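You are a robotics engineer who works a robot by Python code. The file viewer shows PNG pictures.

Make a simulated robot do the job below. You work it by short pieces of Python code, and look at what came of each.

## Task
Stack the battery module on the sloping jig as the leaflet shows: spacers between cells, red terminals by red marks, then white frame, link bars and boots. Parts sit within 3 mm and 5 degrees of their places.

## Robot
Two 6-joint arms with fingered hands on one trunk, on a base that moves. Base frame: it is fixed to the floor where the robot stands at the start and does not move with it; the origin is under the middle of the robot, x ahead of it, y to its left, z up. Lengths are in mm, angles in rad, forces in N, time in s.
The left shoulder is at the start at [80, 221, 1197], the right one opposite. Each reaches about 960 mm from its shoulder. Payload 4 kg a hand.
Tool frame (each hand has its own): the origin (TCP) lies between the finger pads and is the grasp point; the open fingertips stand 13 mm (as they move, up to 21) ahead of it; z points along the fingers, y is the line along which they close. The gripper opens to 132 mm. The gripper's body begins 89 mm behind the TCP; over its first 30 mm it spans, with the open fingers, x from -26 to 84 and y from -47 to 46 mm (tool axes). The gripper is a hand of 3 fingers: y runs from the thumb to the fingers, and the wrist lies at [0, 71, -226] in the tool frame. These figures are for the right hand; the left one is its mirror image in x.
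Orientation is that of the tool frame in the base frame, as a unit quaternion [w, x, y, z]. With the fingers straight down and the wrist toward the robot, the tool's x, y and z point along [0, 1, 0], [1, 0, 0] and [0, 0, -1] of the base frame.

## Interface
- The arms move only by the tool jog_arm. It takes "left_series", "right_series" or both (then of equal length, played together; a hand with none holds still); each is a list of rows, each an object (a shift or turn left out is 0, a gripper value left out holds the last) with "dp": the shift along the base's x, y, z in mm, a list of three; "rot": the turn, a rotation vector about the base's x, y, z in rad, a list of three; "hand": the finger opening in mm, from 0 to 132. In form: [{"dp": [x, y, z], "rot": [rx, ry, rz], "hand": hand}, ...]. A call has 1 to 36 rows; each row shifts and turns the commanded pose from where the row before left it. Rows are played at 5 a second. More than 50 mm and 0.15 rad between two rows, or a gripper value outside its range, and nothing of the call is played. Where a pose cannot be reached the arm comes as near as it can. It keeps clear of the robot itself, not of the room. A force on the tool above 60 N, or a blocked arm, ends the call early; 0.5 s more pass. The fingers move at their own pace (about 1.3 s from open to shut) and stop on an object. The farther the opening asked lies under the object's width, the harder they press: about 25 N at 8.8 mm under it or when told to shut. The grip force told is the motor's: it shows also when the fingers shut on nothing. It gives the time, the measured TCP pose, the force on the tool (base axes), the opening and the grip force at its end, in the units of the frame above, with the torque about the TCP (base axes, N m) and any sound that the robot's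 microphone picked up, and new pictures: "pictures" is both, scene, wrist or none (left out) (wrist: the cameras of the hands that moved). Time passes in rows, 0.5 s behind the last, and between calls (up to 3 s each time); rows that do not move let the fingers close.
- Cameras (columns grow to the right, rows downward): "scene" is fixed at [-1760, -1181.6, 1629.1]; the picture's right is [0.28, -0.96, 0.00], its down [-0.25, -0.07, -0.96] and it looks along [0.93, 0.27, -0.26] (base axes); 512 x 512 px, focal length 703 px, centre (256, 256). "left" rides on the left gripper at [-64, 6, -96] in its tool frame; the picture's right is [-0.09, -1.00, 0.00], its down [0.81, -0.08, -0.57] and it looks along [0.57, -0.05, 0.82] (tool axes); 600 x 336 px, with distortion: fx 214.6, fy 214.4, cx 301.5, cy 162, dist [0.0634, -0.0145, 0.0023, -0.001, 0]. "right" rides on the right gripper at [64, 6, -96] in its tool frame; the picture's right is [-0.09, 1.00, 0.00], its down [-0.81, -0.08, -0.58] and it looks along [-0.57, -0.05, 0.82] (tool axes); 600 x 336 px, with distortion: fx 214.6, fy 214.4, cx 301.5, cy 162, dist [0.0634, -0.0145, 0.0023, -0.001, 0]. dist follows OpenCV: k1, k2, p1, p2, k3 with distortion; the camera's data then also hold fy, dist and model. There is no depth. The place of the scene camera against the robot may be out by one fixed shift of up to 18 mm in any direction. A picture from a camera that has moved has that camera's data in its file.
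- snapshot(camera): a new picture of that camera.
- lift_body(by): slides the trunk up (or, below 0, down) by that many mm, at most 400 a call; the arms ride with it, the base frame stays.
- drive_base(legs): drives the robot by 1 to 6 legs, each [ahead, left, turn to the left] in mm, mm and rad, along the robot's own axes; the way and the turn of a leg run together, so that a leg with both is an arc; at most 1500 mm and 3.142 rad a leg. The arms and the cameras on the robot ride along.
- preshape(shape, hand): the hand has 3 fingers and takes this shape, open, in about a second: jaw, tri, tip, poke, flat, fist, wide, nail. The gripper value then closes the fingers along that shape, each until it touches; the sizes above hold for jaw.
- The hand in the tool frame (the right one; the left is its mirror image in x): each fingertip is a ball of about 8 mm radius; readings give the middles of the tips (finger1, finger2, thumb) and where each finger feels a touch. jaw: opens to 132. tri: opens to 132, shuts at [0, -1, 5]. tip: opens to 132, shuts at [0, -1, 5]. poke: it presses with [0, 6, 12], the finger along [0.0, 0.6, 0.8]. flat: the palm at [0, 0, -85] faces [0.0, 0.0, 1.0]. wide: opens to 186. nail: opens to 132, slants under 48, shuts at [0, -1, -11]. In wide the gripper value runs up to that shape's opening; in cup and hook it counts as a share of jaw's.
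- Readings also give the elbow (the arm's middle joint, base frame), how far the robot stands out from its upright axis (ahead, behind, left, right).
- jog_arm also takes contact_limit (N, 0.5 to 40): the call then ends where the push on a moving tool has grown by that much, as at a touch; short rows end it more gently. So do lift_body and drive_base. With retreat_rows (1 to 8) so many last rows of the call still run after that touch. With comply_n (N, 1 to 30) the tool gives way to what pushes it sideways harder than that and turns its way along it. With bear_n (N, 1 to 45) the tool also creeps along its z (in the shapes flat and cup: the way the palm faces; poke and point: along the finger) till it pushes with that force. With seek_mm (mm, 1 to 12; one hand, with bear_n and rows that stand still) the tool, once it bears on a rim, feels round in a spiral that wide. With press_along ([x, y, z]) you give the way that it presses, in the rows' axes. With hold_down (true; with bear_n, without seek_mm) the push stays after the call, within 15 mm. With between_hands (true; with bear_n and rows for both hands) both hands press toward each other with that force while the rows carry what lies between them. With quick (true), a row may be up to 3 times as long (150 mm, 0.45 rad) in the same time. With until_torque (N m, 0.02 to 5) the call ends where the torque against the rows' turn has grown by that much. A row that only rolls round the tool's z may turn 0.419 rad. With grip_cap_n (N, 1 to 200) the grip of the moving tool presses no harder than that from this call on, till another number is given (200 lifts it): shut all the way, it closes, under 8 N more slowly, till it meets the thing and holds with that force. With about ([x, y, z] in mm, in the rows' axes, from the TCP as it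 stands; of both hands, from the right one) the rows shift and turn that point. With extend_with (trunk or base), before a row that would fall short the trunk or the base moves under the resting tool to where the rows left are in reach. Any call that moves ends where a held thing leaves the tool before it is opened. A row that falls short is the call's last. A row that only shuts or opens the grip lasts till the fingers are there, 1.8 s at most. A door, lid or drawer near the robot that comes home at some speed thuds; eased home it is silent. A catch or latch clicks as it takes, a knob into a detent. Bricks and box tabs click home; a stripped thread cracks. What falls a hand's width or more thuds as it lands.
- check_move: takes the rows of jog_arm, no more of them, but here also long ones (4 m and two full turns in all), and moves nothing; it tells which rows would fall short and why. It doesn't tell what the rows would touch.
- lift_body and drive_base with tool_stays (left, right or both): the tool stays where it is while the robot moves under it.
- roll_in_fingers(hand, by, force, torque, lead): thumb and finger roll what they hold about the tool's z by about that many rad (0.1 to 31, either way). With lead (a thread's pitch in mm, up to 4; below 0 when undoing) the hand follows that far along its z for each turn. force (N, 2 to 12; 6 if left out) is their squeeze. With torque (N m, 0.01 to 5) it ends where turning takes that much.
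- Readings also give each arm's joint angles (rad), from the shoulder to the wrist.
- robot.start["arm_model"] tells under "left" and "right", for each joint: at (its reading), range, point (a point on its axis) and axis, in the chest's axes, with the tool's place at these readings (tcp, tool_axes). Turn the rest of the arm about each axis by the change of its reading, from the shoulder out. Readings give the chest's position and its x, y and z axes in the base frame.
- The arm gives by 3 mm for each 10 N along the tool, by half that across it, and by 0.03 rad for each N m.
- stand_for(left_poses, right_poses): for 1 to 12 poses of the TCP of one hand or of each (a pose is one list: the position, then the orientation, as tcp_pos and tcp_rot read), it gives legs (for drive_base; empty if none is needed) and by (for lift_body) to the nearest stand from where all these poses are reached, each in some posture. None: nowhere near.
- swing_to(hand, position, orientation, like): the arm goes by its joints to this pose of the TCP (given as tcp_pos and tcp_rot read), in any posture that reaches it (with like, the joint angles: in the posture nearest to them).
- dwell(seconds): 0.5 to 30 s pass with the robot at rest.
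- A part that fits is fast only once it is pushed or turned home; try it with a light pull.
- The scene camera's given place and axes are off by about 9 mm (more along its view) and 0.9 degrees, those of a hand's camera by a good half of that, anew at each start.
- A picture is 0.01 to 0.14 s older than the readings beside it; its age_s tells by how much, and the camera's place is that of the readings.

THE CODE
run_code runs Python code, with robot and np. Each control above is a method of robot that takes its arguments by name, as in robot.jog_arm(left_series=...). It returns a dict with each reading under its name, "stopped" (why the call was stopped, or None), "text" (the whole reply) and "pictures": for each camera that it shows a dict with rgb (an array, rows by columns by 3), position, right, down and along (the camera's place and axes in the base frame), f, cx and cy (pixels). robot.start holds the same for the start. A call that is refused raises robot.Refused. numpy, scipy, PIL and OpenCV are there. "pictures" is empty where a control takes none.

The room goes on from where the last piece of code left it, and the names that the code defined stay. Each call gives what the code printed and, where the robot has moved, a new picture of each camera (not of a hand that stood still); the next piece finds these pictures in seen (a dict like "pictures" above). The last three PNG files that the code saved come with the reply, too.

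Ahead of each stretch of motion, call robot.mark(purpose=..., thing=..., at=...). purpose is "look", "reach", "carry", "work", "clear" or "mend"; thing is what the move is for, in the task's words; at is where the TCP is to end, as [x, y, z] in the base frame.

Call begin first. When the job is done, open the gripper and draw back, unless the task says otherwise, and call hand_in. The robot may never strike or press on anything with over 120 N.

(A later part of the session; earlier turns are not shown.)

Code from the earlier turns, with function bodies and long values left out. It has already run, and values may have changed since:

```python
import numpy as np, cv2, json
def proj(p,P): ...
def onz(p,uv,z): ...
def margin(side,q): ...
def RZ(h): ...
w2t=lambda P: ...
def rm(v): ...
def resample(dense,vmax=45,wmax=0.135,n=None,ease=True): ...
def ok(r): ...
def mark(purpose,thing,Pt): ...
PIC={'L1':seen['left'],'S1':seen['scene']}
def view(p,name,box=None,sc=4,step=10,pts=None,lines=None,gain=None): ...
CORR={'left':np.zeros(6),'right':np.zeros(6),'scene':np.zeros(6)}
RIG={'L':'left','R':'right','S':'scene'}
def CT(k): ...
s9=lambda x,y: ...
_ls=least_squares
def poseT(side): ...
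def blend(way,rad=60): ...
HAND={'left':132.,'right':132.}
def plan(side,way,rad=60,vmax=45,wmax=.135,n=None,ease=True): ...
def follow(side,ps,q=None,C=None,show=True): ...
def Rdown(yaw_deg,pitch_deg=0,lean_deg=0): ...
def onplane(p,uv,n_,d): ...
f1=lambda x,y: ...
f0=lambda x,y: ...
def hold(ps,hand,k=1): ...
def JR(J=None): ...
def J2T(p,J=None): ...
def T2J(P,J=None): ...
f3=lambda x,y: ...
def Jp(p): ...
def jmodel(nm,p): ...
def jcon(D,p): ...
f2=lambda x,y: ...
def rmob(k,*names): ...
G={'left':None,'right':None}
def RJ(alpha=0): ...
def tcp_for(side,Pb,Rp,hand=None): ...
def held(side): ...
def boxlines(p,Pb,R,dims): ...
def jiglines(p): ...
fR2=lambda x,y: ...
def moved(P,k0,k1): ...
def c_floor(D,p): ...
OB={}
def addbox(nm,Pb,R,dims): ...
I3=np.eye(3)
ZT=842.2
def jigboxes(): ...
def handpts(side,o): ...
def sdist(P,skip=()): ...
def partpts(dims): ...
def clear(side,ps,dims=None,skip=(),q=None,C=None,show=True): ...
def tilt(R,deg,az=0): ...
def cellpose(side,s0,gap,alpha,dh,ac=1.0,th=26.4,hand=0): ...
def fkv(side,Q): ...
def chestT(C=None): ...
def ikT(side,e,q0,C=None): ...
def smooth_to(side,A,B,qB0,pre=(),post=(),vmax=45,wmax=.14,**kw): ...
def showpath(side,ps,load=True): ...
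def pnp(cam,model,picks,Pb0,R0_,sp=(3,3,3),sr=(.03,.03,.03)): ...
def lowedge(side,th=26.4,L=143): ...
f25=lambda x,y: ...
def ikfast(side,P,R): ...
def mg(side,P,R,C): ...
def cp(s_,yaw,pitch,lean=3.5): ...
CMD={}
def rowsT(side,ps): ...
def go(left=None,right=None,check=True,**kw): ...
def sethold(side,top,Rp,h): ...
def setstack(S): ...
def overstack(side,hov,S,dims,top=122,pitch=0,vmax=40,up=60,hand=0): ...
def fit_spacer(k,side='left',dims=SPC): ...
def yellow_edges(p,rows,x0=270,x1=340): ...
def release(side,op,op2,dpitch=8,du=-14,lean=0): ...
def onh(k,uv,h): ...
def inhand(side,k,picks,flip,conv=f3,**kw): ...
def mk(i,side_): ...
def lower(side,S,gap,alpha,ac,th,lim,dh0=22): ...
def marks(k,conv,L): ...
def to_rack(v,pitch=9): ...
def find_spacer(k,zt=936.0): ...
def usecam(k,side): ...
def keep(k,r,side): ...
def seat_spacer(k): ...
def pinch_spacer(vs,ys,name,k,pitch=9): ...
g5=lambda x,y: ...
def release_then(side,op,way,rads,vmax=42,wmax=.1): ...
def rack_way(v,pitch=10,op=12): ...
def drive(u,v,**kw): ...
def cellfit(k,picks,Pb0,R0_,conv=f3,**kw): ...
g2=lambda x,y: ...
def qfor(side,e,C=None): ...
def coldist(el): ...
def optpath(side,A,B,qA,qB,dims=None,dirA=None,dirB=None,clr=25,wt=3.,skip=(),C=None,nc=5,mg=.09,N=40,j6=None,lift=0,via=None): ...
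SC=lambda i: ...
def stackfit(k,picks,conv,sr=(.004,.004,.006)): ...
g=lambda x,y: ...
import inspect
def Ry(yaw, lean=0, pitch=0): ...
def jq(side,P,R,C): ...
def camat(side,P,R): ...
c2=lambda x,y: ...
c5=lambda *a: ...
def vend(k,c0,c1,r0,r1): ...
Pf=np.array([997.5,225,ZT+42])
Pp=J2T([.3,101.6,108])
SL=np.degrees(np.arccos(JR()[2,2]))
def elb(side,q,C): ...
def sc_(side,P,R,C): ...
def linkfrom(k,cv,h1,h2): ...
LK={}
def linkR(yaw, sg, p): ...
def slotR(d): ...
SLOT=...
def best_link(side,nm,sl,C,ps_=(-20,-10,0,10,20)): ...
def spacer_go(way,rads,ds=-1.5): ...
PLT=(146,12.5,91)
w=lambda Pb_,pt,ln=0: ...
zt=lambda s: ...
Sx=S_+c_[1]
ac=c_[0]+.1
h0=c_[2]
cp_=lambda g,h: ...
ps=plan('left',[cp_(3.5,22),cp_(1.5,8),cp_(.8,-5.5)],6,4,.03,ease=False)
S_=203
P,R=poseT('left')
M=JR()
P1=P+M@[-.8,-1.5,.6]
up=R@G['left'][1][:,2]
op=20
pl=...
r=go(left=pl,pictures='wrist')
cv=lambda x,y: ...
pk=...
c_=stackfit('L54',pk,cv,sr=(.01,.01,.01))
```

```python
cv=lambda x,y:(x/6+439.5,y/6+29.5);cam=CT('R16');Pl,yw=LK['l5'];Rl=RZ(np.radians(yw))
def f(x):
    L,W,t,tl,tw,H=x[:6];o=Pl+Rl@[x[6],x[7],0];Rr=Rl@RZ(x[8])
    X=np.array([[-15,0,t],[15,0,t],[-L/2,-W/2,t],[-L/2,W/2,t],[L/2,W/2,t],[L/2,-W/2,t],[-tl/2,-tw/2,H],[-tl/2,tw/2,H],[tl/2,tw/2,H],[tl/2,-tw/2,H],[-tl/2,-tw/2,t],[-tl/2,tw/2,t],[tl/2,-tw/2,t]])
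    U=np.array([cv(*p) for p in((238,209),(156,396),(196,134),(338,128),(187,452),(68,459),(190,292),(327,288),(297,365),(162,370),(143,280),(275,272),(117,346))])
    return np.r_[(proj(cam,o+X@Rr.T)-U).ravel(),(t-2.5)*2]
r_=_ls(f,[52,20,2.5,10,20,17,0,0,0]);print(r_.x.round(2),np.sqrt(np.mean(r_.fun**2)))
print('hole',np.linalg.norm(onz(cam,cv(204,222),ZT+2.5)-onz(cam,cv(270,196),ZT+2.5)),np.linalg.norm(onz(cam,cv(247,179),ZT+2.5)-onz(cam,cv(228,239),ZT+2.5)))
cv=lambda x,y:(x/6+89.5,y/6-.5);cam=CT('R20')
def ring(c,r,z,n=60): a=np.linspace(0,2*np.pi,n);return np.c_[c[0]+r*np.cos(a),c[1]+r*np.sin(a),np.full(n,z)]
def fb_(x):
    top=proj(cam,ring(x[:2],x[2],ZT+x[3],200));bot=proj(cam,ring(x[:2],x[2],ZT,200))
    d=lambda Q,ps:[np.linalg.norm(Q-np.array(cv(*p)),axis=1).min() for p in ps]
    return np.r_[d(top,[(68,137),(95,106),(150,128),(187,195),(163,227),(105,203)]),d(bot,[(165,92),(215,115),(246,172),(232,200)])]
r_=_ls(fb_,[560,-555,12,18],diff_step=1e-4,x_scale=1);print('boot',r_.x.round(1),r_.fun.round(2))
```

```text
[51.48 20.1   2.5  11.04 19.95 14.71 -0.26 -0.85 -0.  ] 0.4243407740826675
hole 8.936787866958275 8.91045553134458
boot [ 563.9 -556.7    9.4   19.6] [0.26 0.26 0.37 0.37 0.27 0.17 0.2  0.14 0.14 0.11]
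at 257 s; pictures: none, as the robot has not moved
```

```python
import itertools
LK['l1']=linkfrom('L40',lambda x,y:(x/7+479.5,y/7+39.5),(337,556),(181,665))
def armclr(side,q,C):
    el,wr,_=elb(side,q,C);A=el+(wr-el)*np.linspace(0,1,12)[:,None];return sdist(A)[0].min()
def best_link(side,nm,sl,C,ps_=(-30,-20,-10,0,10,20,30)):
    Pl,yaw=LK[nm];out=[]
    for sg in(1,-1):
        for p in ps_:
            R,Rl=linkR(yaw,sg,p);a1,q1=sc_(side,Pl+[0,0,16],R,C)
            if a1<0: continue
            a1=min(a1,sc_(side,Pl+[0,0,50],R,C)[0],(armclr(side,q1,C)-55)/60)
            for d in(1,-1):
                R2=slotR(d)@Rl.T@R;Ps=J2T([*SLOT[sl],108]);a2,q2=sc_(side,Ps,R2,C)
                if a2<0 or abs(q1[6]-q2[6])>2.6: continue
                a2=min(a2,sc_(side,Ps+JR()@[0,0,35],R2,C)[0]);out.append((round(float(min(a1,a2)),2),sg,p,d,round(float(q1[6]),1),round(float(q2[6]),1)))
    return sorted(out,reverse=True)
for bu,bv,cz in((435,0,1584),(435,-60,1584),(400,-40,1584),(370,-20,1584),(370,-70,1584),(340,-40,1584),(300,-60,1584),(400,-100,1584)):
    C=np.array([bu+3,bv,cz]);print(bu,bv,cz)
    for nm in LK:
        print('   ',nm,[(sl,)+(b_[0][:4] if (b_:=best_link('right',nm,sl,C)) else ()) for sl in SLOT])
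```

```text
[ 562.3 -392.4  843.7] len 30.4 yaw 143.2
435 0 1584
    l3 [('12', 0.44, -1, -30, 1), ('23', 0.17, 1, -30, 1), ('34', 0.34, -1, -20, 1), ('45', 0.09, 1, -30, 1), ('56', 0.24, -1, -10, 1)]
    l2 [('12', 0.26, -1, -30, 1), ('23', 0.05, -1, -20, 1), ('34', 0.26, -1, -30, 1), ('45', -0.03, 1, -20, 1), ('56', 0.2, -1, -10, 1)]
    l4 [('12', 0.3, -1, -30, 1), ('23', 0.17, 1, -30, 1), ('34', 0.28, -1, -30, 1), ('45', 0.09, 1, -30, 1), ('56', 0.23, -1, -10, 1)]
    l5 [('12', 0.04, 1, -10, -1), ('23', -0.74, -1, 30, -1), ('34', 0.0, 1, -10, -1), ('45', -0.74, -1, 30, -1), ('56', -0.01, 1, -10, -1)]
    l1 [('12', 0.29, -1, -30, 1), ('23', 0.01, -1, -30, 1), ('34', 0.28, -1, -30, 1), ('45', -0.07, 1, 10, -1), ('56', 0.14, -1, -30, 1)]
435 -60 1584
    l3 [('12', 0.45, -1, -30, 1), ('23', 0.19, 1, -30, 1), ('34', 0.39, -1, -30, 1), ('45', 0.12, 1, -30, 1), ('56', 0.29, -1, -20, 1)]
    l2 [('12', 0.13, -1, -20, 1), ('23', 0.1, -1, -20, 1), ('34', 0.13, -1, -20, 1), ('45', 0.06, -1, -20, 1), ('56', 0.13, -1, -20, 1)]
    l4 [('12', 0.21, -1, -30, 1), ('23', 0.19, 1, -30, 1), ('34', 0.21, -1, -30, 1), ('45', 0.12, 1, -30, 1), ('56', 0.21, -1, -30, 1)]
    l5 [('12', -0.5, 1, 0, -1), ('23', -0.47, -1, 10, -1), ('34', -0.5, 1, 0, -1), ('45', -0.7, -1, 30, -1), ('56', -0.5, 1, 0, -1)]
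    l1 [('12', 0.17, -1, -30, 1), ('23', 0.07, -1, -30, 1), ('34', 0.17, -1, -30, 1), ('45', 0.02, 1, 20, -1), ('56', 0.17, -1, -30, 1)]
400 -40 1584
    l3 [('12', 0.54, -1, -30, 1), ('23', 0.2, -1, -30, 1), ('34', 0.41, -1, -20, 1), ('45', 0.17, -1, -30, 1), ('56', 0.28, -1, -20, 1)]
    l2 [('12', 0.12, -1, -20, 1), ('23', 0.12, -1, -20, 1), ('34', 0.12, -1, -20, 1), ('45', 0.12, -1, -20, 1), ('56', 0.12, -1, -20, 1)]
    l4 [('12', 0.23, -1, -30, 1), ('23', 0.2, -1, -30, 1), ('34', 0.23, -1, -30, 1), ('45', 0.17, -1, -30, 1), ('56', 0.22, -1, -30, 1)]
    l5 [('12', -0.3, 1, 0, -1), ('23', -0.3, 1, 0, -1), ('34', -0.3, 1, 0, -1), ('45', -0.7, -1, 30, -1), ('56', -0.3, 1, 0, -1)]
    l1 [('12', 0.05, 1, -20, -1), ('23', -0.02, 1, -20, 1), ('34', -0.0, 1, -20, -1), ('45',), ('56', -0.02, -1, 20, 1)]
370 -20 1584
    l3 [('12', 0.52, -1, -30, 1), ('23', 0.32, -1, -30, 1), ('34', 0.42, -1, -20, 1), ('45', 0.26, -1, -20, 1), ('56', 0.35, -1, -10, 1)]
    l2 [('12', 0.13, -1, -30, 1), ('23', 0.13, -1, -30, 1), ('34', 0.13, -1, -30, 1), ('45', 0.13, -1, -30, 1), ('56', 0.13, -1, -30, 1)]
    l4 [('12', 0.27, -1, -30, 1), ('23', 0.27, -1, -30, 1), ('34', 0.27, -1, -30, 1), ('45', 0.25, -1, -20, 1), ('56', 0.25, -1, -20, 1)]
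    l5 [('12', -0.74, 1, 10, -1), ('23', -0.74, 1, 10, -1), ('34', -0.74, 1, 10, -1), ('45', -0.74, 1, 10, -1), ('56', -0.74, 1, 10, -1)]
    l1 [('12', 0.16, -1, 10, 1), ('23', 0.01, 1, -30, 1), ('34', 0.13, -1, 10, 1), ('45',), ('56', 0.13, -1, 10, 1)]
370 -70 1584
    l3 [('12', 0.55, -1, -30, 1), ('23', 0.32, -1, -30, 1), ('34', 0.45, -1, -30, 1), ('45', 0.32, -1, -30, 1), ('56', 0.36, -1, -20, 1)]
    l2 [('12', 0.04, -1, -20, 1), ('23', 0.04, -1, -20, 1), ('34', 0.04, -1, -20, 1), ('45', 0.04, -1, -20, 1), ('56', 0.04, -1, -20, 1)]
    l4 [('12', 0.19, -1, -30, 1), ('23', 0.19, -1, -30, 1), ('34', 0.19, -1, -30, 1), ('45', 0.19, -1, -30, 1), ('56', 0.19, -1, -30, 1)]
    l5 [('12', -0.67, -1, 30, 1), ('23', -0.67, -1, 30, -1), ('34', -0.73, 1, 10, -1), ('45', -0.67, -1, 30, -1), ('56', -0.73, 1, 10, -1)]
    l1 [('12', 0.44, -1, -20, 1), ('23', 0.31, -1, -30, 1), ('34', 0.44, -1, -20, 1), ('45', 0.31, -1, -30, 1), ('56', 0.36, -1, -20, 1)]
340 -40 1584
    l3 [('12', 0.56, -1, -30, 1), ('23', 0.43, -1, -30, 1), ('34', 0.48, -1, -20, 1), ('45', 0.32, -1, -20, 1), ('56', 0.39, -1, -10, 1)]
    l2 [('12', 0.07, -1, -30, 1), ('23', 0.07, -1, -30, 1), ('34', 0.07, -1, -30, 1), ('45', 0.07, -1, -30, 1), ('56', 0.07, -1, -30, 1)]
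    l4 [('12', 0.17, -1, -20, 1), ('23', 0.17, -1, -20, 1), ('34', 0.17, -1, -20, 1), ('45', 0.17, -1, -20, 1), ('56', 0.17, -1, -20, 1)]
    l5 [('12', -0.75, 1, 30, -1), ('23', -0.75, 1, 30, -1), ('34', -0.75, 1, 30, -1), ('45', -0.75, 1, 30, -1), ('56', -0.75, 1, 30, -1)]
    l1 [('12', 0.25, -1, -30, 1), ('23', 0.25, -1, -30, 1), ('34', 0.25, -1, -30, 1), ('45', 0.25, -1, -30, 1), ('56', 0.25, -1, -30, 1)]
300 -60 1584
    l3 [('12', 0.47, -1, -30, 1), ('23', 0.47, -1, -30, 1), ('34', 0.47, -1, -30, 1), ('45', 0.39, -1, -20, 1), ('56', 0.41, -1, -20, 1)]
    l2 [('12', 0.02, -1, -30, 1), ('23', 0.02, -1, -30, 1), ('34', 0.02, -1, -30, 1), ('45', 0.02, -1, -30, 1), ('56', 0.02, -1, -30, 1)]
    l4 [('12',), ('23',), ('34',), ('45',), ('56',)]
    l5 [('12',), ('23',), ('34',), ('45',), ('56',)]
    l1 [('12', 0.34, -1, -20, 1), ('23', 0.34, -1, -20, 1), ('34', 0.34, -1, -20, 1), ('45', 0.34, -1, -20, 1), ('56', 0.34, -1, -20, 1)]
400 -100 1584
    l3 [('12', 0.43, -1, -30, 1), ('23', 0.22, -1, -30, 1), ('34', 0.43, -1, -30, 1), ('45', 0.2, -1, -30, 1), ('56', 0.36, -1, -20, 1)]
    l2 [('12', 0.08, 1, -30, -1), ('23', 0.02, -1, -10, 1), ('34', 0.02, -1, -10, 1), ('45', 0.02, -1, -10, 1), ('56', 0.02, -1, -10, 1)]
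    l4 [('12', 0.14, -1, -30, 1), ('23', 0.14, -1, -30, 1), ('34', 0.14, -1, -30, 1), ('45', 0.14, -1, -30, 1), ('56', 0.14, -1, -30, 1)]
    l5 [('12', -0.23, 1, 0, -1), ('23', -0.23, 1, 0, -1), ('34', -0.23, 1, 0, -1), ('45', -0.64, -1, 30, -1), ('56', -0.23, 1, 0, -1)]
    l1 [('12', 0.32, -1, -20, 1), ('23', 0.19, -1, -20, 1), ('34', 0.32, -1, -20, 1), ('45', 0.15, -1, -30, 1), ('56', 0.32, -1, -20, 1)]
at 257 s; pictures: none, as the robot has not moved
```

```python
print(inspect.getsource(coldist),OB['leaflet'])
def armclr(side,q,C):
    el,wr,_=elb(side,q,C);A=el+(wr-el)*np.linspace(0,1,25)[:,None];c,R,h=OB['leaflet'];q_=np.abs((A-c)@R)-h
    return np.linalg.norm(np.maximum(q_,0),axis=1).min(),1107-wr[0]
res=[]
for side in('right','left'):
  for bv in(-310,-250,-200,-150,-100,-50,0,50,100):
    for cz in(1584,1560,1530):
      C=np.array([443,bv,cz])
      for sg in(1,-1):
        for p in(-20,-15,-10,-5,0,5,10,15):
            R,Rl=linkR(LK['l5'][1],sg,p);q,e=ikfast(side,LK['l5'][0]+[0,0,16]-C,R)
            if q is None or q[3]<.42 or margin(side,q)<.1: continue
            a,wl=armclr(side,q,C)
            if wl>50: res.append((round(a),side,bv,cz,sg,p,round(wl),round(q[3],2),round(margin(side,q),2)))
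for x in sorted(res,reverse=True)[:28]: print(*x)
res=[]
for side in('right','left'):
  for bv in(-310,-250,-200,-150,-100,-50,0,50,100):
    for cz in(1584,1560,1530):
      C=np.array([443,bv,cz])
      for yaw in range(-180,180,30):
        for p in(-20,-10,0,10,20):
            R=Rdown(yaw);R=R@rm([0,np.radians(p),0]);q,e=ikfast(side,np.array([987,-172,ZT+17])-C,R)
            if q is None or q[3]<.42 or margin(side,q)<.1: continue
            a,wl=armclr(side,q,C)
            if wl>50: res.append((round(a),side,bv,cz,yaw,p,round(wl),round(q[3],2),round(margin(side,q),2)))
print()
for x in sorted(res,reverse=True)[:28]: print(*x)
```

```text
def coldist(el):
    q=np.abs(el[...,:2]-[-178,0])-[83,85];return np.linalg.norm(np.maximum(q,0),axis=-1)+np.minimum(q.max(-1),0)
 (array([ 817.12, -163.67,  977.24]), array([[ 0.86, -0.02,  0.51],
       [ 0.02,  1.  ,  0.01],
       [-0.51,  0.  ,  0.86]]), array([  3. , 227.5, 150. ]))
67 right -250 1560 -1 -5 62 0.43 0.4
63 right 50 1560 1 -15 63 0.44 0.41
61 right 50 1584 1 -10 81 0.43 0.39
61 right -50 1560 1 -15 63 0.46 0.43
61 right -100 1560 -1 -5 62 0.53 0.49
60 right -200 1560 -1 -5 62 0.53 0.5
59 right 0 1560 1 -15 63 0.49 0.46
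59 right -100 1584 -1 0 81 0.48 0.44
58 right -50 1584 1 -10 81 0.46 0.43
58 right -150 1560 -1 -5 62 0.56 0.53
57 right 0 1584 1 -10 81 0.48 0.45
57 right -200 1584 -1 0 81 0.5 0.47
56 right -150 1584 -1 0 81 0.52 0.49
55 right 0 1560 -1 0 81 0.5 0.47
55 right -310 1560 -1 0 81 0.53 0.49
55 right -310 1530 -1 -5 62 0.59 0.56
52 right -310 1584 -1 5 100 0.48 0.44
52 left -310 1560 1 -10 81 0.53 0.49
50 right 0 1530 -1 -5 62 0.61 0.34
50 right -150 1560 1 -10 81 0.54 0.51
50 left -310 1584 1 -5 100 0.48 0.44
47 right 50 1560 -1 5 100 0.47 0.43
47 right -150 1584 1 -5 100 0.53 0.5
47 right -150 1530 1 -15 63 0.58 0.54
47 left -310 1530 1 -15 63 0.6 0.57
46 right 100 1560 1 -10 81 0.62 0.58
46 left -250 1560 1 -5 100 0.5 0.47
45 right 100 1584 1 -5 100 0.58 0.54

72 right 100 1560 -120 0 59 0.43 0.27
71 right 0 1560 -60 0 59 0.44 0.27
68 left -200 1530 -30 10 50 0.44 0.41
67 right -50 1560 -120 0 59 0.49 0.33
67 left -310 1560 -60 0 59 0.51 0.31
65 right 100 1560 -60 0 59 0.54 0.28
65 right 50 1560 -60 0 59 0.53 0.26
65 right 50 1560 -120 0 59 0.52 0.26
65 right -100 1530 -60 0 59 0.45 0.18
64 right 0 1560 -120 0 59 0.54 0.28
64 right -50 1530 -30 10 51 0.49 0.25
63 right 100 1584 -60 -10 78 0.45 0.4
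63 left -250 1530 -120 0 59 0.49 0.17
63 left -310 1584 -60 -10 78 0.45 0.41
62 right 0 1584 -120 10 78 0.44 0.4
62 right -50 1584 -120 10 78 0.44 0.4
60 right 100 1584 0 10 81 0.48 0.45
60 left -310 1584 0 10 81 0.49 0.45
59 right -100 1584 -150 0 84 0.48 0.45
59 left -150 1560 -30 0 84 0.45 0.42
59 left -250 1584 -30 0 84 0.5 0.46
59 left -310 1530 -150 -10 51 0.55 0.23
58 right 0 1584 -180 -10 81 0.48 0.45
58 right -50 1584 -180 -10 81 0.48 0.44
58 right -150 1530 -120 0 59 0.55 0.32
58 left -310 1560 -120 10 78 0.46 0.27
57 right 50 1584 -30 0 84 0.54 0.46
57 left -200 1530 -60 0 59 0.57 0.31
at 257 s; pictures: none, as the robot has not moved
```

```python
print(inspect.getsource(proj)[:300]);print(RIG,CORR.keys())
cam=CT('S15');q=np.array([0.253,0.517,0,0.787,-0.716,-1.077,-1.82]);C=np.array([388.,-115,1584.2]);C=w2t(np.array([236.9,-327.9,1584.2]))
el,wr,_=elb('right',q,C);print(el,wr,np.linalg.norm(wr-cam['position']),(wr-cam['position'])@cam['along']/703)
pts=proj(cam,el+(wr-el)*np.linspace(0,1,8)[:,None]);c,R,h=OB['leaflet'];E=[proj(cam,c+R@(np.array([0,s,1])*h)) for s in(-1,0,1)]
view(PIC['S15'],'a.png',(270,140,430,290),8,10,pts=list(pts)+[np.ravel(e) for e in E],gain=.8)
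```

```text
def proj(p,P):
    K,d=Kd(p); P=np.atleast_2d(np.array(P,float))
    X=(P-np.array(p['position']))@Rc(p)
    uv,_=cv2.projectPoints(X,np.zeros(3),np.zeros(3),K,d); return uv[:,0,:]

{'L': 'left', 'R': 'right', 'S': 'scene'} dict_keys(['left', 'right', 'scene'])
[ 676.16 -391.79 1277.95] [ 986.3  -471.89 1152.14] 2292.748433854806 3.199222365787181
at 257 s; pictures: a.png
```

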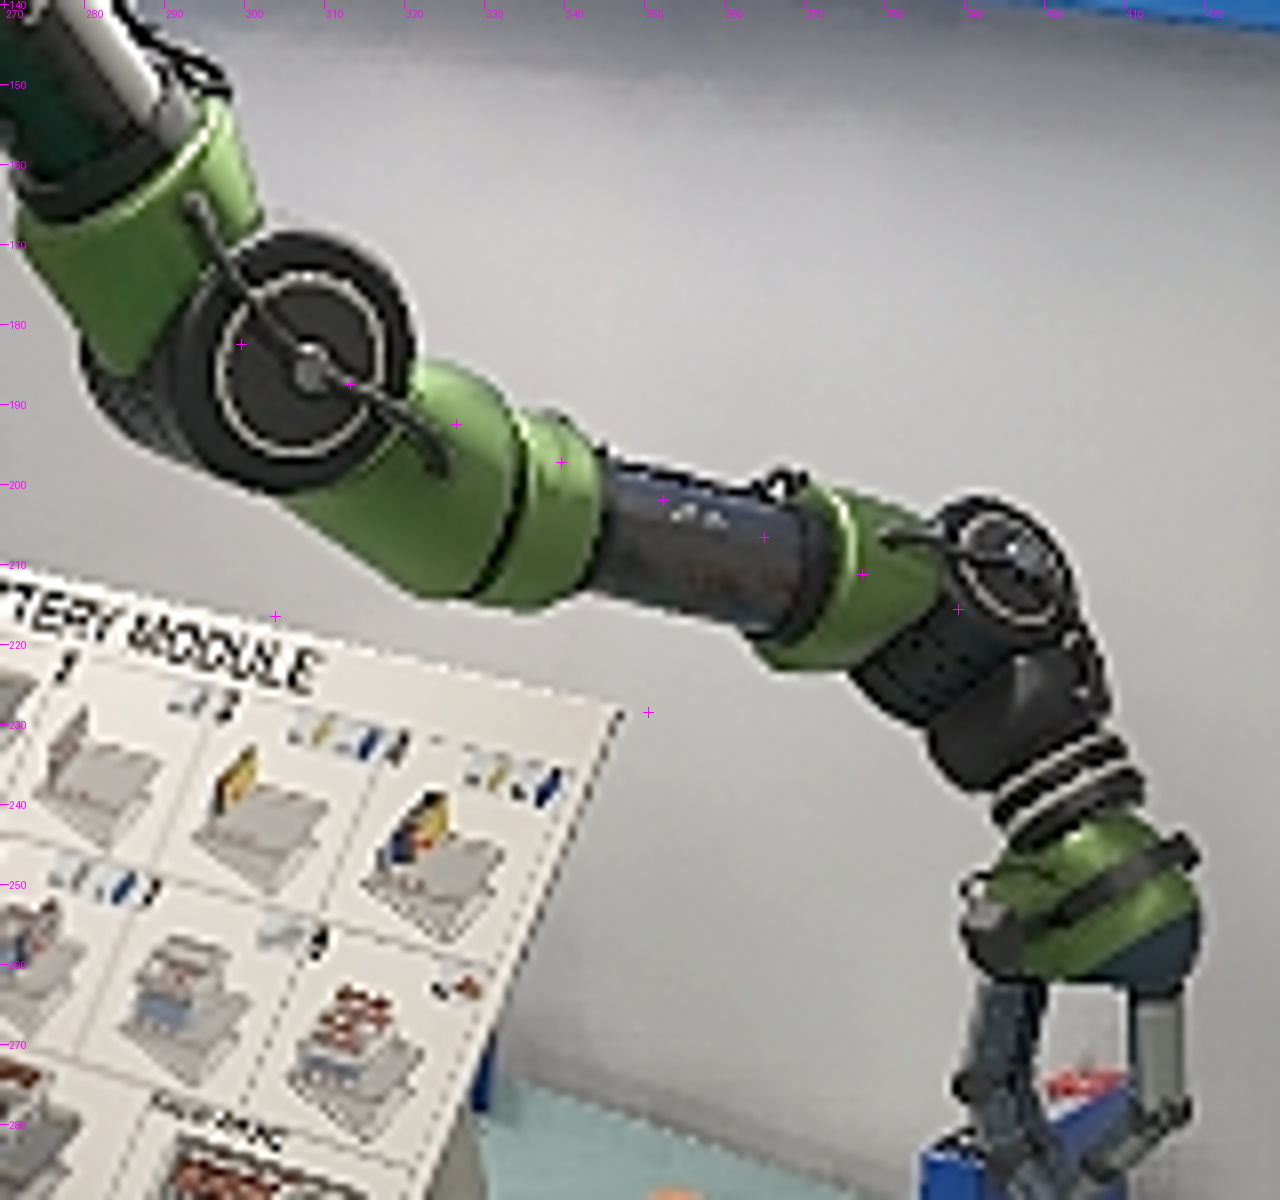

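```python
def link_opts(side,nm,C,slots=SLOT,ps_=range(-35,36,5),hp=35,hs=28):
    Pl,yaw=LK[nm];out={sl:[] for sl in slots}
    for sg in(1,-1):
        for p in ps_:
            R,Rl=linkR(yaw,sg,p);a1,q1=sc_(side,Pl+[0,0,16],R,C)
            if a1<0.05: continue
            a1=min(a1+(.2 if nm=='l5' else 0),sc_(side,Pl+[0,0,16+hp],R,C)[0])
            if nm=='l5':
                a,wl=armclr(side,q1,C)
                if a<57 or wl<52: continue
            for sl in slots:
              for d in(1,-1):
                R2=slotR(d)@Rl.T@R;Ps=J2T([*SLOT[sl],108]);a2,q2=sc_(side,Ps,R2,C)
                if a2<0: continue
                a2=min(a2,sc_(side,Ps+JR()@[0,0,hs],R2,C)[0]);out[sl].append((round(float(min(a1,a2)),2),sg,p,d,round(float(q1[6]),1),round(float(q2[6]),1)))
    return {sl:sorted(v,reverse=True) for sl,v in out.items()}
for bu,bv,cz in((440,40,1584),(440,0,1584),(440,-30,1584),(425,0,1584)):
    C=np.array([bu+3,bv,cz]);print(bu,bv,cz,'frame',[round(min(sc_('left',Pf,Ry(-90,4,p),C)[0],sc_('left',Pp+JR()@[0,0,45],rm([-np.radians(SL),0,0])@Ry(-90,4,p),C)[0]),2) for p in(-15,-10,-5,0,5)])
    for nm in LK:
        o=link_opts('right',nm,C);print('   ',nm,[(sl,)+(v[0] if v else ()) for sl,v in o.items()])
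```

```text
440 40 1584 frame [np.float64(0.09), np.float64(0.16), np.float64(0.19), np.float64(0.18), np.float64(0.13)]
    l3 [('12', 0.42, -1, -20, 1, -1.0, -1.8), ('23', 0.23, 1, -35, 1, 0.6, 1.0), ('34', 0.32, -1, -15, 1, -1.1, -1.9), ('45', 0.1, 1, -35, 1, 0.6, 0.8), ('56', 0.23, 1, 5, -1, 1.3, -2.0)]
    l2 [('12', 0.41, 1, 20, -1, 1.7, -1.8), ('23', 0.2, 1, -35, 1, 0.9, 1.0), ('34', 0.32, 1, 15, -1, 1.7, -1.9), ('45', 0.1, 1, -35, 1, 0.9, 0.8), ('56', 0.23, 1, 5, -1, 1.6, -2.0)]
    l4 [('12', 0.37, -1, -30, 1, -0.2, -1.7), ('23', 0.23, 1, -35, 1, 1.6, 1.0), ('34', 0.31, 1, 15, -1, 1.7, -1.9), ('45', 0.1, 1, -35, 1, 1.6, 0.8), ('56', 0.23, 1, 5, -1, 1.8, -2.0)]
    l5 [('12', 0.04, 1, -10, -1, -1.6, -2.1), ('23', -0.06, 1, -10, 1, -1.6, 1.5), ('34', 0.02, 1, -10, -1, -1.6, -2.1), ('45',), ('56', 0.03, 1, -10, -1, -1.6, -2.2)]
    l1 [('12', 0.39, -1, -25, 1, -1.8, -1.7), ('23', 0.23, -1, 35, -1, -1.9, 1.0), ('34', 0.28, -1, -20, 1, -1.6, -1.8), ('45', 0.1, -1, 35, -1, -1.9, 0.8), ('56', 0.17, -1, -15, 1, -1.6, -1.9)]
440 0 1584 frame [np.float64(0.02), np.float64(0.13), np.float64(0.18), np.float64(0.15), np.float64(0.1)]
    l3 [('12', 0.46, -1, -25, 1, -0.9, -1.7), ('23', 0.26, 1, -35, 1, 0.6, 1.1), ('34', 0.35, -1, -20, 1, -1.0, -1.8), ('45', 0.17, 1, -35, 1, 0.6, 1.0), ('56', 0.25, 1, 10, -1, 1.4, -2.0)]
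    l2 [('12', 0.38, 1, 20, -1, 1.7, -1.8), ('23', 0.12, 1, -25, 1, 1.2, 1.3), ('34', 0.35, 1, 20, -1, 1.7, -1.8), ('45', 0.06, 1, -25, 1, 1.2, 1.2), ('56', 0.25, 1, 10, -1, 1.6, -2.0)]
    l4 [('12', 0.38, 1, 20, -1, 1.8, -1.8), ('23', 0.26, 1, -35, 1, 1.7, 1.1), ('34', 0.35, 1, 20, -1, 1.8, -1.8), ('45', 0.17, 1, -35, 1, 1.7, 1.0), ('56', 0.25, 1, 10, -1, 1.8, -2.0)]
    l5 [('12', 0.04, 1, -10, -1, -1.5, -2.0), ('23', -0.05, 1, -10, 1, -1.5, 1.6), ('34', 0.01, 1, -10, -1, -1.5, -2.1), ('45',), ('56', -0.0, 1, -10, -1, -1.5, -2.2)]
    l1 [('12', 0.39, -1, -25, 1, -1.5, -1.7), ('23', 0.26, -1, 35, -1, -1.8, 1.1), ('34', 0.32, -1, -25, 1, -1.5, -1.8), ('45', 0.17, -1, 35, -1, -1.8, 1.0), ('56', 0.17, -1, -25, 1, -1.5, -1.8)]
440 -30 1584 frame [-9, np.float64(0.07), np.float64(0.11), np.float64(0.09), np.float64(0.06)]
    l3 [('12', 0.46, -1, -35, 1, -0.6, -1.6), ('23', 0.27, 1, -35, 1, 0.6, 1.2), ('34', 0.37, -1, -25, 1, -0.8, -1.8), ('45', 0.2, 1, -35, 1, 0.6, 1.1), ('56', 0.29, 1, 15, -1, 1.4, -1.9)]
    l2 [('12', 0.38, 1, 25, -1, 1.8, -1.7), ('23', 0.06, 1, 20, -1, 1.7, -1.5), ('34', 0.37, 1, 25, -1, 1.8, -1.8), ('45', 0.01, 1, -20, 1, 1.3, 1.4), ('56', 0.29, 1, 15, -1, 1.7, -1.9)]
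    l4 [('12', 0.44, 1, 25, -1, 1.9, -1.7), ('23', 0.27, 1, -35, 1, 1.9, 1.2), ('34', 0.37, 1, 25, -1, 1.9, -1.8), ('45', 0.2, 1, -35, 1, 1.9, 1.1), ('56', 0.29, 1, 15, -1, 1.9, -1.9)]
    l5 [('12', 0.04, 1, -10, -1, -1.5, -2.0), ('23', -0.04, 1, -10, 1, -1.5, 1.6), ('34', -0.0, 1, -10, -1, -1.5, -2.1), ('45',), ('56', -0.02, 1, -10, -1, -1.5, -2.2)]
    l1 [('12', 0.1, 1, 0, -1, 0.6, -2.0), ('23', 0.24, -1, 35, -1, -1.8, 1.2), ('34', 0.09, 1, 0, -1, 0.6, -2.0), ('45', 0.2, -1, 35, -1, -1.8, 1.1), ('56', 0.08, 1, 0, -1, 0.6, -2.1)]
425 0 1584 frame [-9, -9, -9, -9, -9]
    l3 [('12', 0.49, -1, -25, 1, -0.8, -1.8), ('23', 0.21, 1, -35, 1, 0.7, 1.1), ('34', 0.36, -1, -20, 1, -0.9, -1.9), ('45', 0.11, 1, -35, 1, 0.7, 0.9), ('56', 0.28, 1, 10, -1, 1.4, -2.0)]
    l2 [('12', 0.41, 1, 20, -1, 1.7, -1.8), ('23', 0.09, 1, 20, -1, 1.7, -1.5), ('34', 0.36, 1, 20, -1, 1.7, -1.9), ('45', 0.04, 1, 15, -1, 1.7, -1.5), ('56', 0.28, 1, 10, -1, 1.7, -2.0)]
    l4 [('12', 0.38, 1, 20, -1, 1.8, -1.8), ('23', 0.21, 1, -35, 1, 1.8, 1.1), ('34', 0.36, 1, 20, -1, 1.8, -1.9), ('45', 0.11, 1, -35, 1, 1.8, 0.9), ('56', 0.28, 1, 10, -1, 1.9, -2.0)]
    l5 [('12',), ('23',), ('34',), ('45',), ('56',)]
    l1 [('12', 0.29, -1, -30, 1, -1.2, -1.7), ('23', 0.21, -1, 35, -1, -1.8, 1.1), ('34', 0.29, -1, -30, 1, -1.2, -1.8), ('45', 0.11, -1, 35, -1, -1.8, 0.9), ('56', 0.16, -1, -30, 1, -1.2, -1.9)]
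at 257 s; pictures: none, as the robot has not moved
```

```python
addbox('frame',[997.5,225,ZT],I3,(163,228,27.5));addbox('bar',[997.5,225,ZT],I3,(15,216,44))
Cn=np.array([441.,25,1583]);off=chestT()[0]-Cn;off[2]=0
Rh=Ry(-90,9,-2);Bh=(np.array([988,225,965.])+off,Rh,34);print(Bh[0],jq('left',Bh[0],Bh[1],chestT()[0]))
P,R=poseT('left')
pl=smooth_to('left',(P,R,HAND['left']),Bh,qfor('left',Bh),clr=35,wt=.3,nc=4,via=[[650,100,1060]],vmax=42,wmax=.13)
showpath('left',pl,False);_=clear('left',pl)
cam=CT('S15');print([onz(cam,p,z).round() for p in((185,378),(313,462)) for z in(200,260,320)])
view(seen['scene'],'a.png',(0,280,512,512),3,20,gain=.7)
```

```text
[747.77 266.33 965.  ] m-0.08 j4 1.20 j7 0.03
END UNREACHABLE 7.059806164519511e-13 18.14645338219486
595,-52,1093 t10; 609,-22,1084 t9; 623,9,1071 t8; 638,36,1057 t8; 654,58,1042 t8; 672,80,1025 t9; 691,104,1004 t12; 707,130,978 t15; 719,155,955 t19; 729,179,938 t21; 736,202,930 t22; 743,223,928 t21; 749,243,935 t18; 752,258,945 t14; 753,265,952 t13
left rows 15 worst margin (np.float64(0.0), 14) maxerr 0.0 q end [-0.03  0.33  0.    1.19  0.05 -2.01  0.03] elbow [ 434.  283. 1241.] min elbow z 1210
h50:studs m0.63 | h50:studs m0.52 | h49:studs m0.41 | h45:studs m0.32 | h38:studs m0.24 | h36:studs m0.17 | h37:stack m0.15 | h37:stack m0.18 | h51:stack m0.23 | h75:stack m0.26 | h66:table m0.25 | h65:table m0.20 | h73:table m0.12 | h85:table m0.04 | h92:table m0.00
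[array([866., 629., 200.]), array([801., 519., 260.]), array([736., 409., 320.]), array([ 876., -265.,  200.]), array([ 811., -337.,  260.]), array([ 746., -410.,  320.])]
at 257 s; pictures: a.png
```

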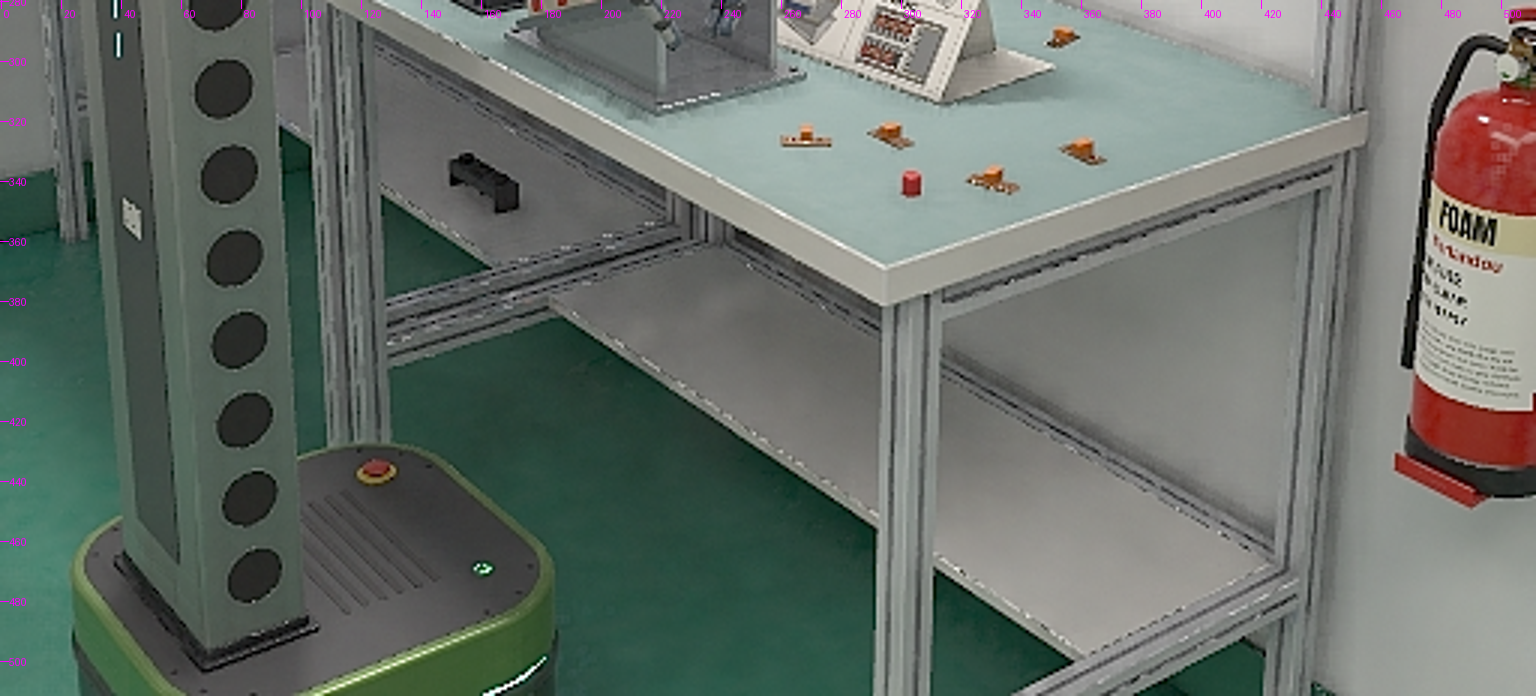

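```python
FRM=(163,228,44);OB.pop('frame');OB.pop('bar');addbox('rack',[557,303,ZT],I3,(112,285,36))
def frame_test(Cn,yaw,l,p,via,wt=1.5):
    R0_=Ry(yaw,l,p);G['left']=(R0_.T@np.array([0,0,-41.]),R0_.T)
    A=(Pf+[-3,0,14],R0_,0);B=tcp_for('left',J2T([.8,102.3,90+22]),JR()@np.diag([1,-1,1])@I3 if 0 else rm([-np.radians(SL),0,0]),0)
    qA=qfor('left',A,Cn);qB=qfor('left',B,Cn);print(qA,qB)
    d=optpath('left',A,B,qA,qB,dims=FRM,dirA=[-.6,0,1],dirB=-JR()[:,2],clr=18,wt=wt,C=Cn,nc=6,via=via)
    ps=resample(d,40,.12);showpath('left',ps);fo=follow('left',ps,qA,Cn,True)
    b,Am=G['left'];x=b+np.array([[i*81,j*114,0] for i in np.linspace(-1,1,7) for j in np.linspace(-1,1,9)])@Am.T
    print([int(sdist(e[0]+x@e[1].T)[0].min()) for e in ps]);return ps
_=frame_test(np.array([443.,25,1583]),-90,4,-2,[[850,235,930],[680,200,980],[600,100,1060]])
_=frame_test(np.array([443.,25,1583]),90,0,15,[[850,200,950],[680,170,1000],[600,80,1060]])
_=frame_test(np.array([403.,130,1583]),90,0,5,[[850,215,950],[680,180,1000],[600,80,1060]])
```

```text
[-0.02  0.52  0.    0.71  0.04 -1.86  0.01] [-0.94 -0.51  0.    2.27  0.75 -1.81  0.98]
993,225,901 t1; 985,223,907 t4; 971,220,913 t6; 950,216,919 t7; 921,215,923 t8; 883,221,926 t8; 844,230,928 t7; 804,236,932 t7; 766,235,942 t6; 731,225,959 t6; 702,211,981 t6; 678,191,1006 t6; 658,167,1031 t6; 641,138,1052 t5; 624,107,1067 t6; 609,76,1074 t7; 596,48,1076 t9; 586,23,1073 t12; 581,7,1065 t16; 580,1,1057 t19; 580,0,1053 t21
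left rows 21 worst margin (np.float64(0.09), 12) maxerr 0.0 q end [-0.94 -0.51  0.    2.27  0.75 -1.81  0.98] elbow [ 433.  366. 1237.] min elbow z 1207
[15, 15, 17, 25, 27, 31, 33, 38, 22, 28, 44, 25, 17, 20, 21, 21, 18, 17, 13, 9, 7]
[-0.19  0.12  0.    1.27 -0.47 -0.77 -2.81] [-1.62 -0.42  0.    2.25 -0.71 -1.73 -1.64]
983,225,914 t1; 949,220,934 t2; 910,215,936 t3; 870,215,933 t6; 831,218,936 t6; 794,215,950 t6; 762,208,973 t5; 735,200,1001 t6; 712,189,1031 t6; 690,168,1057 t5; 674,134,1070 t2; 657,99,1076 t1; 635,66,1080 t4; 608,36,1081 t7; 585,12,1072 t13; 580,3,1059 t18; 580,0,1053 t21
left rows 17 worst margin (np.float64(0.09), 13) maxerr 0.0 q end [-1.62 -0.42  0.    2.25 -0.71 -1.73 -1.64] elbow [ 526.  362. 1225.] min elbow z 1207
[29, 46, 48, 41, 32, 31, 33, 30, 18, 21, 27, 27, 24, 20, 18, 11, 7]
[-0.32  0.28  0.    1.07 -0.4  -0.73 -2.64] [-1.47 -0.23  0.    2.09 -0.66 -1.52 -1.66]
983,225,914 t0; 955,225,940 t0; 922,226,961 t0; 887,228,979 t0; 852,229,996 t0; 817,226,1012 t0; 782,220,1028 t0; 748,209,1043 t0; 716,192,1056 t0; 688,166,1066 t0; 664,137,1073 t0; 640,106,1077 t1; 618,75,1080 t3; 597,42,1079 t7; 583,12,1069 t13; 580,2,1058 t18; 580,0,1052 t21
left rows 17 worst margin (np.float64(0.24), 12) maxerr 0.0 q end [-1.47 -0.23  0.    2.09 -0.66 -1.52 -1.66] elbow [ 475.  398. 1210.] min elbow z 1207
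[31, 57, 71, 50, 49, 48, 45, 37, 30, 39, 36, 31, 26, 20, 16, 10, 7]
at 257 s; pictures: none, as the robot has not moved
```

```python
addbox('frame',[997.5,225,ZT],I3,(163,228,27.5));addbox('bar',[997.5,225,ZT],I3,(15,216,44))
Cn=np.array([443.,25,1583]);off=chestT()[0]-Cn;off[2]=0
Rh=Ry(-90,8,-2);Bh=(np.array([990,225,928.])+off,Rh,34);print(Bh[0],jq('left',Bh[0],Bh[1],chestT()[0]))
P,R=poseT('left')
pl=smooth_to('left',(P,R,HAND['left']),Bh,qfor('left',Bh),clr=38,wt=.3,nc=4,via=[[650,110,1050]],vmax=42,wmax=.13,mg=.06)
showpath('left',pl,False);_=clear('left',pl)
mark('reach','white frame',pl[-1][0])
r=go(left=pl)
if r and ok(r):
    mark('reach','white frame',[990,225,928])
    r=drive(440,25);print(chestT()[0]);r=robot.snapshot(camera='left');keep('L55',r,'left');view(PIC['L55'],'a.png',None,2.6,20)
```

```text
[747.77 266.33 928.  ] m0.03 j4 1.03 j7 0.02
595,-51,1093 t10; 609,-22,1086 t8; 624,8,1076 t6; 638,37,1063 t5; 653,64,1046 t5; 669,90,1026 t6; 685,116,1002 t7; 700,142,977 t9; 713,167,954 t11; 724,191,937 t13; 733,215,927 t13; 741,239,923 t11; 745,257,925 t9; 747,266,928 t8
left rows 14 worst margin (np.float64(0.03), 13) maxerr 0.0 q end [-0.03  0.39  0.    1.03  0.05 -1.97  0.02] elbow [ 454.  283. 1251.] min elbow z 1210
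h50:studs m0.62 | h52:studs m0.50 | h53:studs m0.38 | h51:studs m0.27 | h46:studs m0.18 | h40:studs m0.11 | h39:stack m0.08 | h46:stack m0.08 | h67:stack m0.10 | h78:table m0.11 | h67:table m0.10 | h64:table m0.08 | h67:table m0.05 | h69:table m0.03
left T [750.4 267.5 928. ] z [0.132, -0.038, -0.99] y [0.991, 0.01, 0.132] F [ 0.7  0.9 -0.7] open 32.4 grip 0.0 q [-0.03  0.39  0.    1.03  0.05 -1.99  0.03] touch None
t 260.9 base [200.1, -68.7, -0.653] chest [202.1, -70.6, 1583.1] stopped None
  >> left joints allow a turn about the tool's z of: [2.967, -2.967]
  >> stops so far: 1
  err left [ 2.6  1.2 -0. ] [-0.24  0.4   0.28]
left T [988.2 225.7 929.3] z [0.131, -0.037, -0.991] y [0.991, 0.01, 0.13] F [ 0.2 -0.3 -0.1] open 32.4 grip 0.2 q [-0.03  0.39  0.    1.03  0.05 -1.99  0.03] touch None
right T [ 650.3 -456.1  998.5] z [0.045, -0.232, -0.972] y [0.999, 0.009, 0.044] F [ 0.1 -0.2 -0.2] open 34.8 grip 0.0 q [ 0.84 -0.27  0.    1.98 -0.67 -1.95 -0.94] touch None
t 263.7 base [366.5, -242.7, -0.65] chest [366.5, -247.6, 1582.3] stopped None
  >> stops so far: 1
[ 441.51   26.46 1582.3 ]
at 264 s; pictures: scene, right, left, a.png
```

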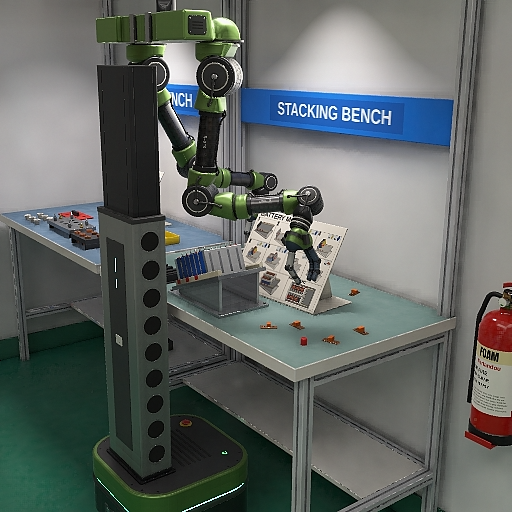

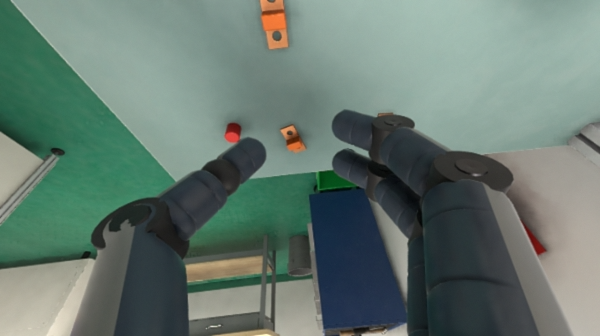

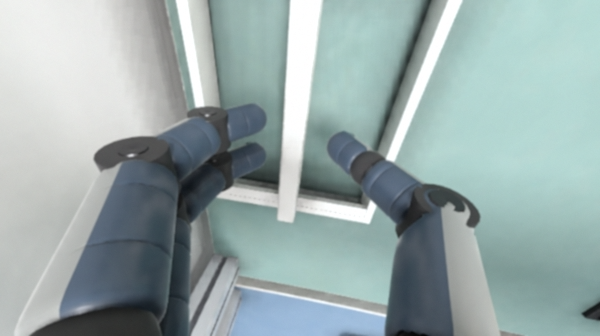

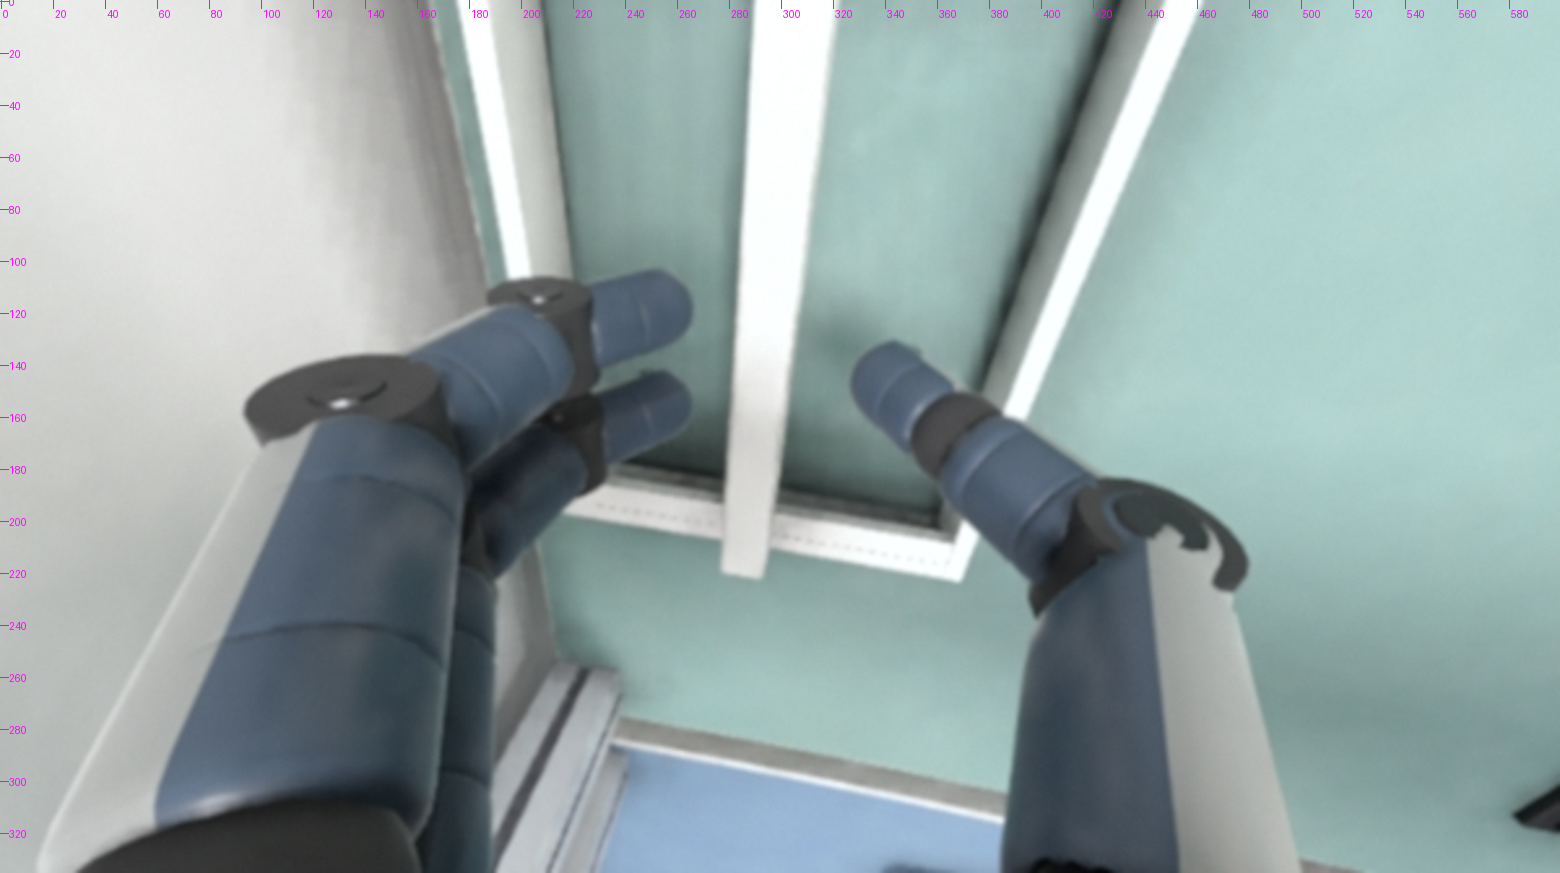

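```python
PIC['R24']=seen['right'];usecam('R24','right')
view(PIC['L55'],'a.png',(160,0,470,120),5,10,gain=2.0);view(PIC['L55'],'b.png',(200,150,410,240),7.5,10,gain=2.0)
```

```text
at 264 s; pictures: a.png, b.png
```

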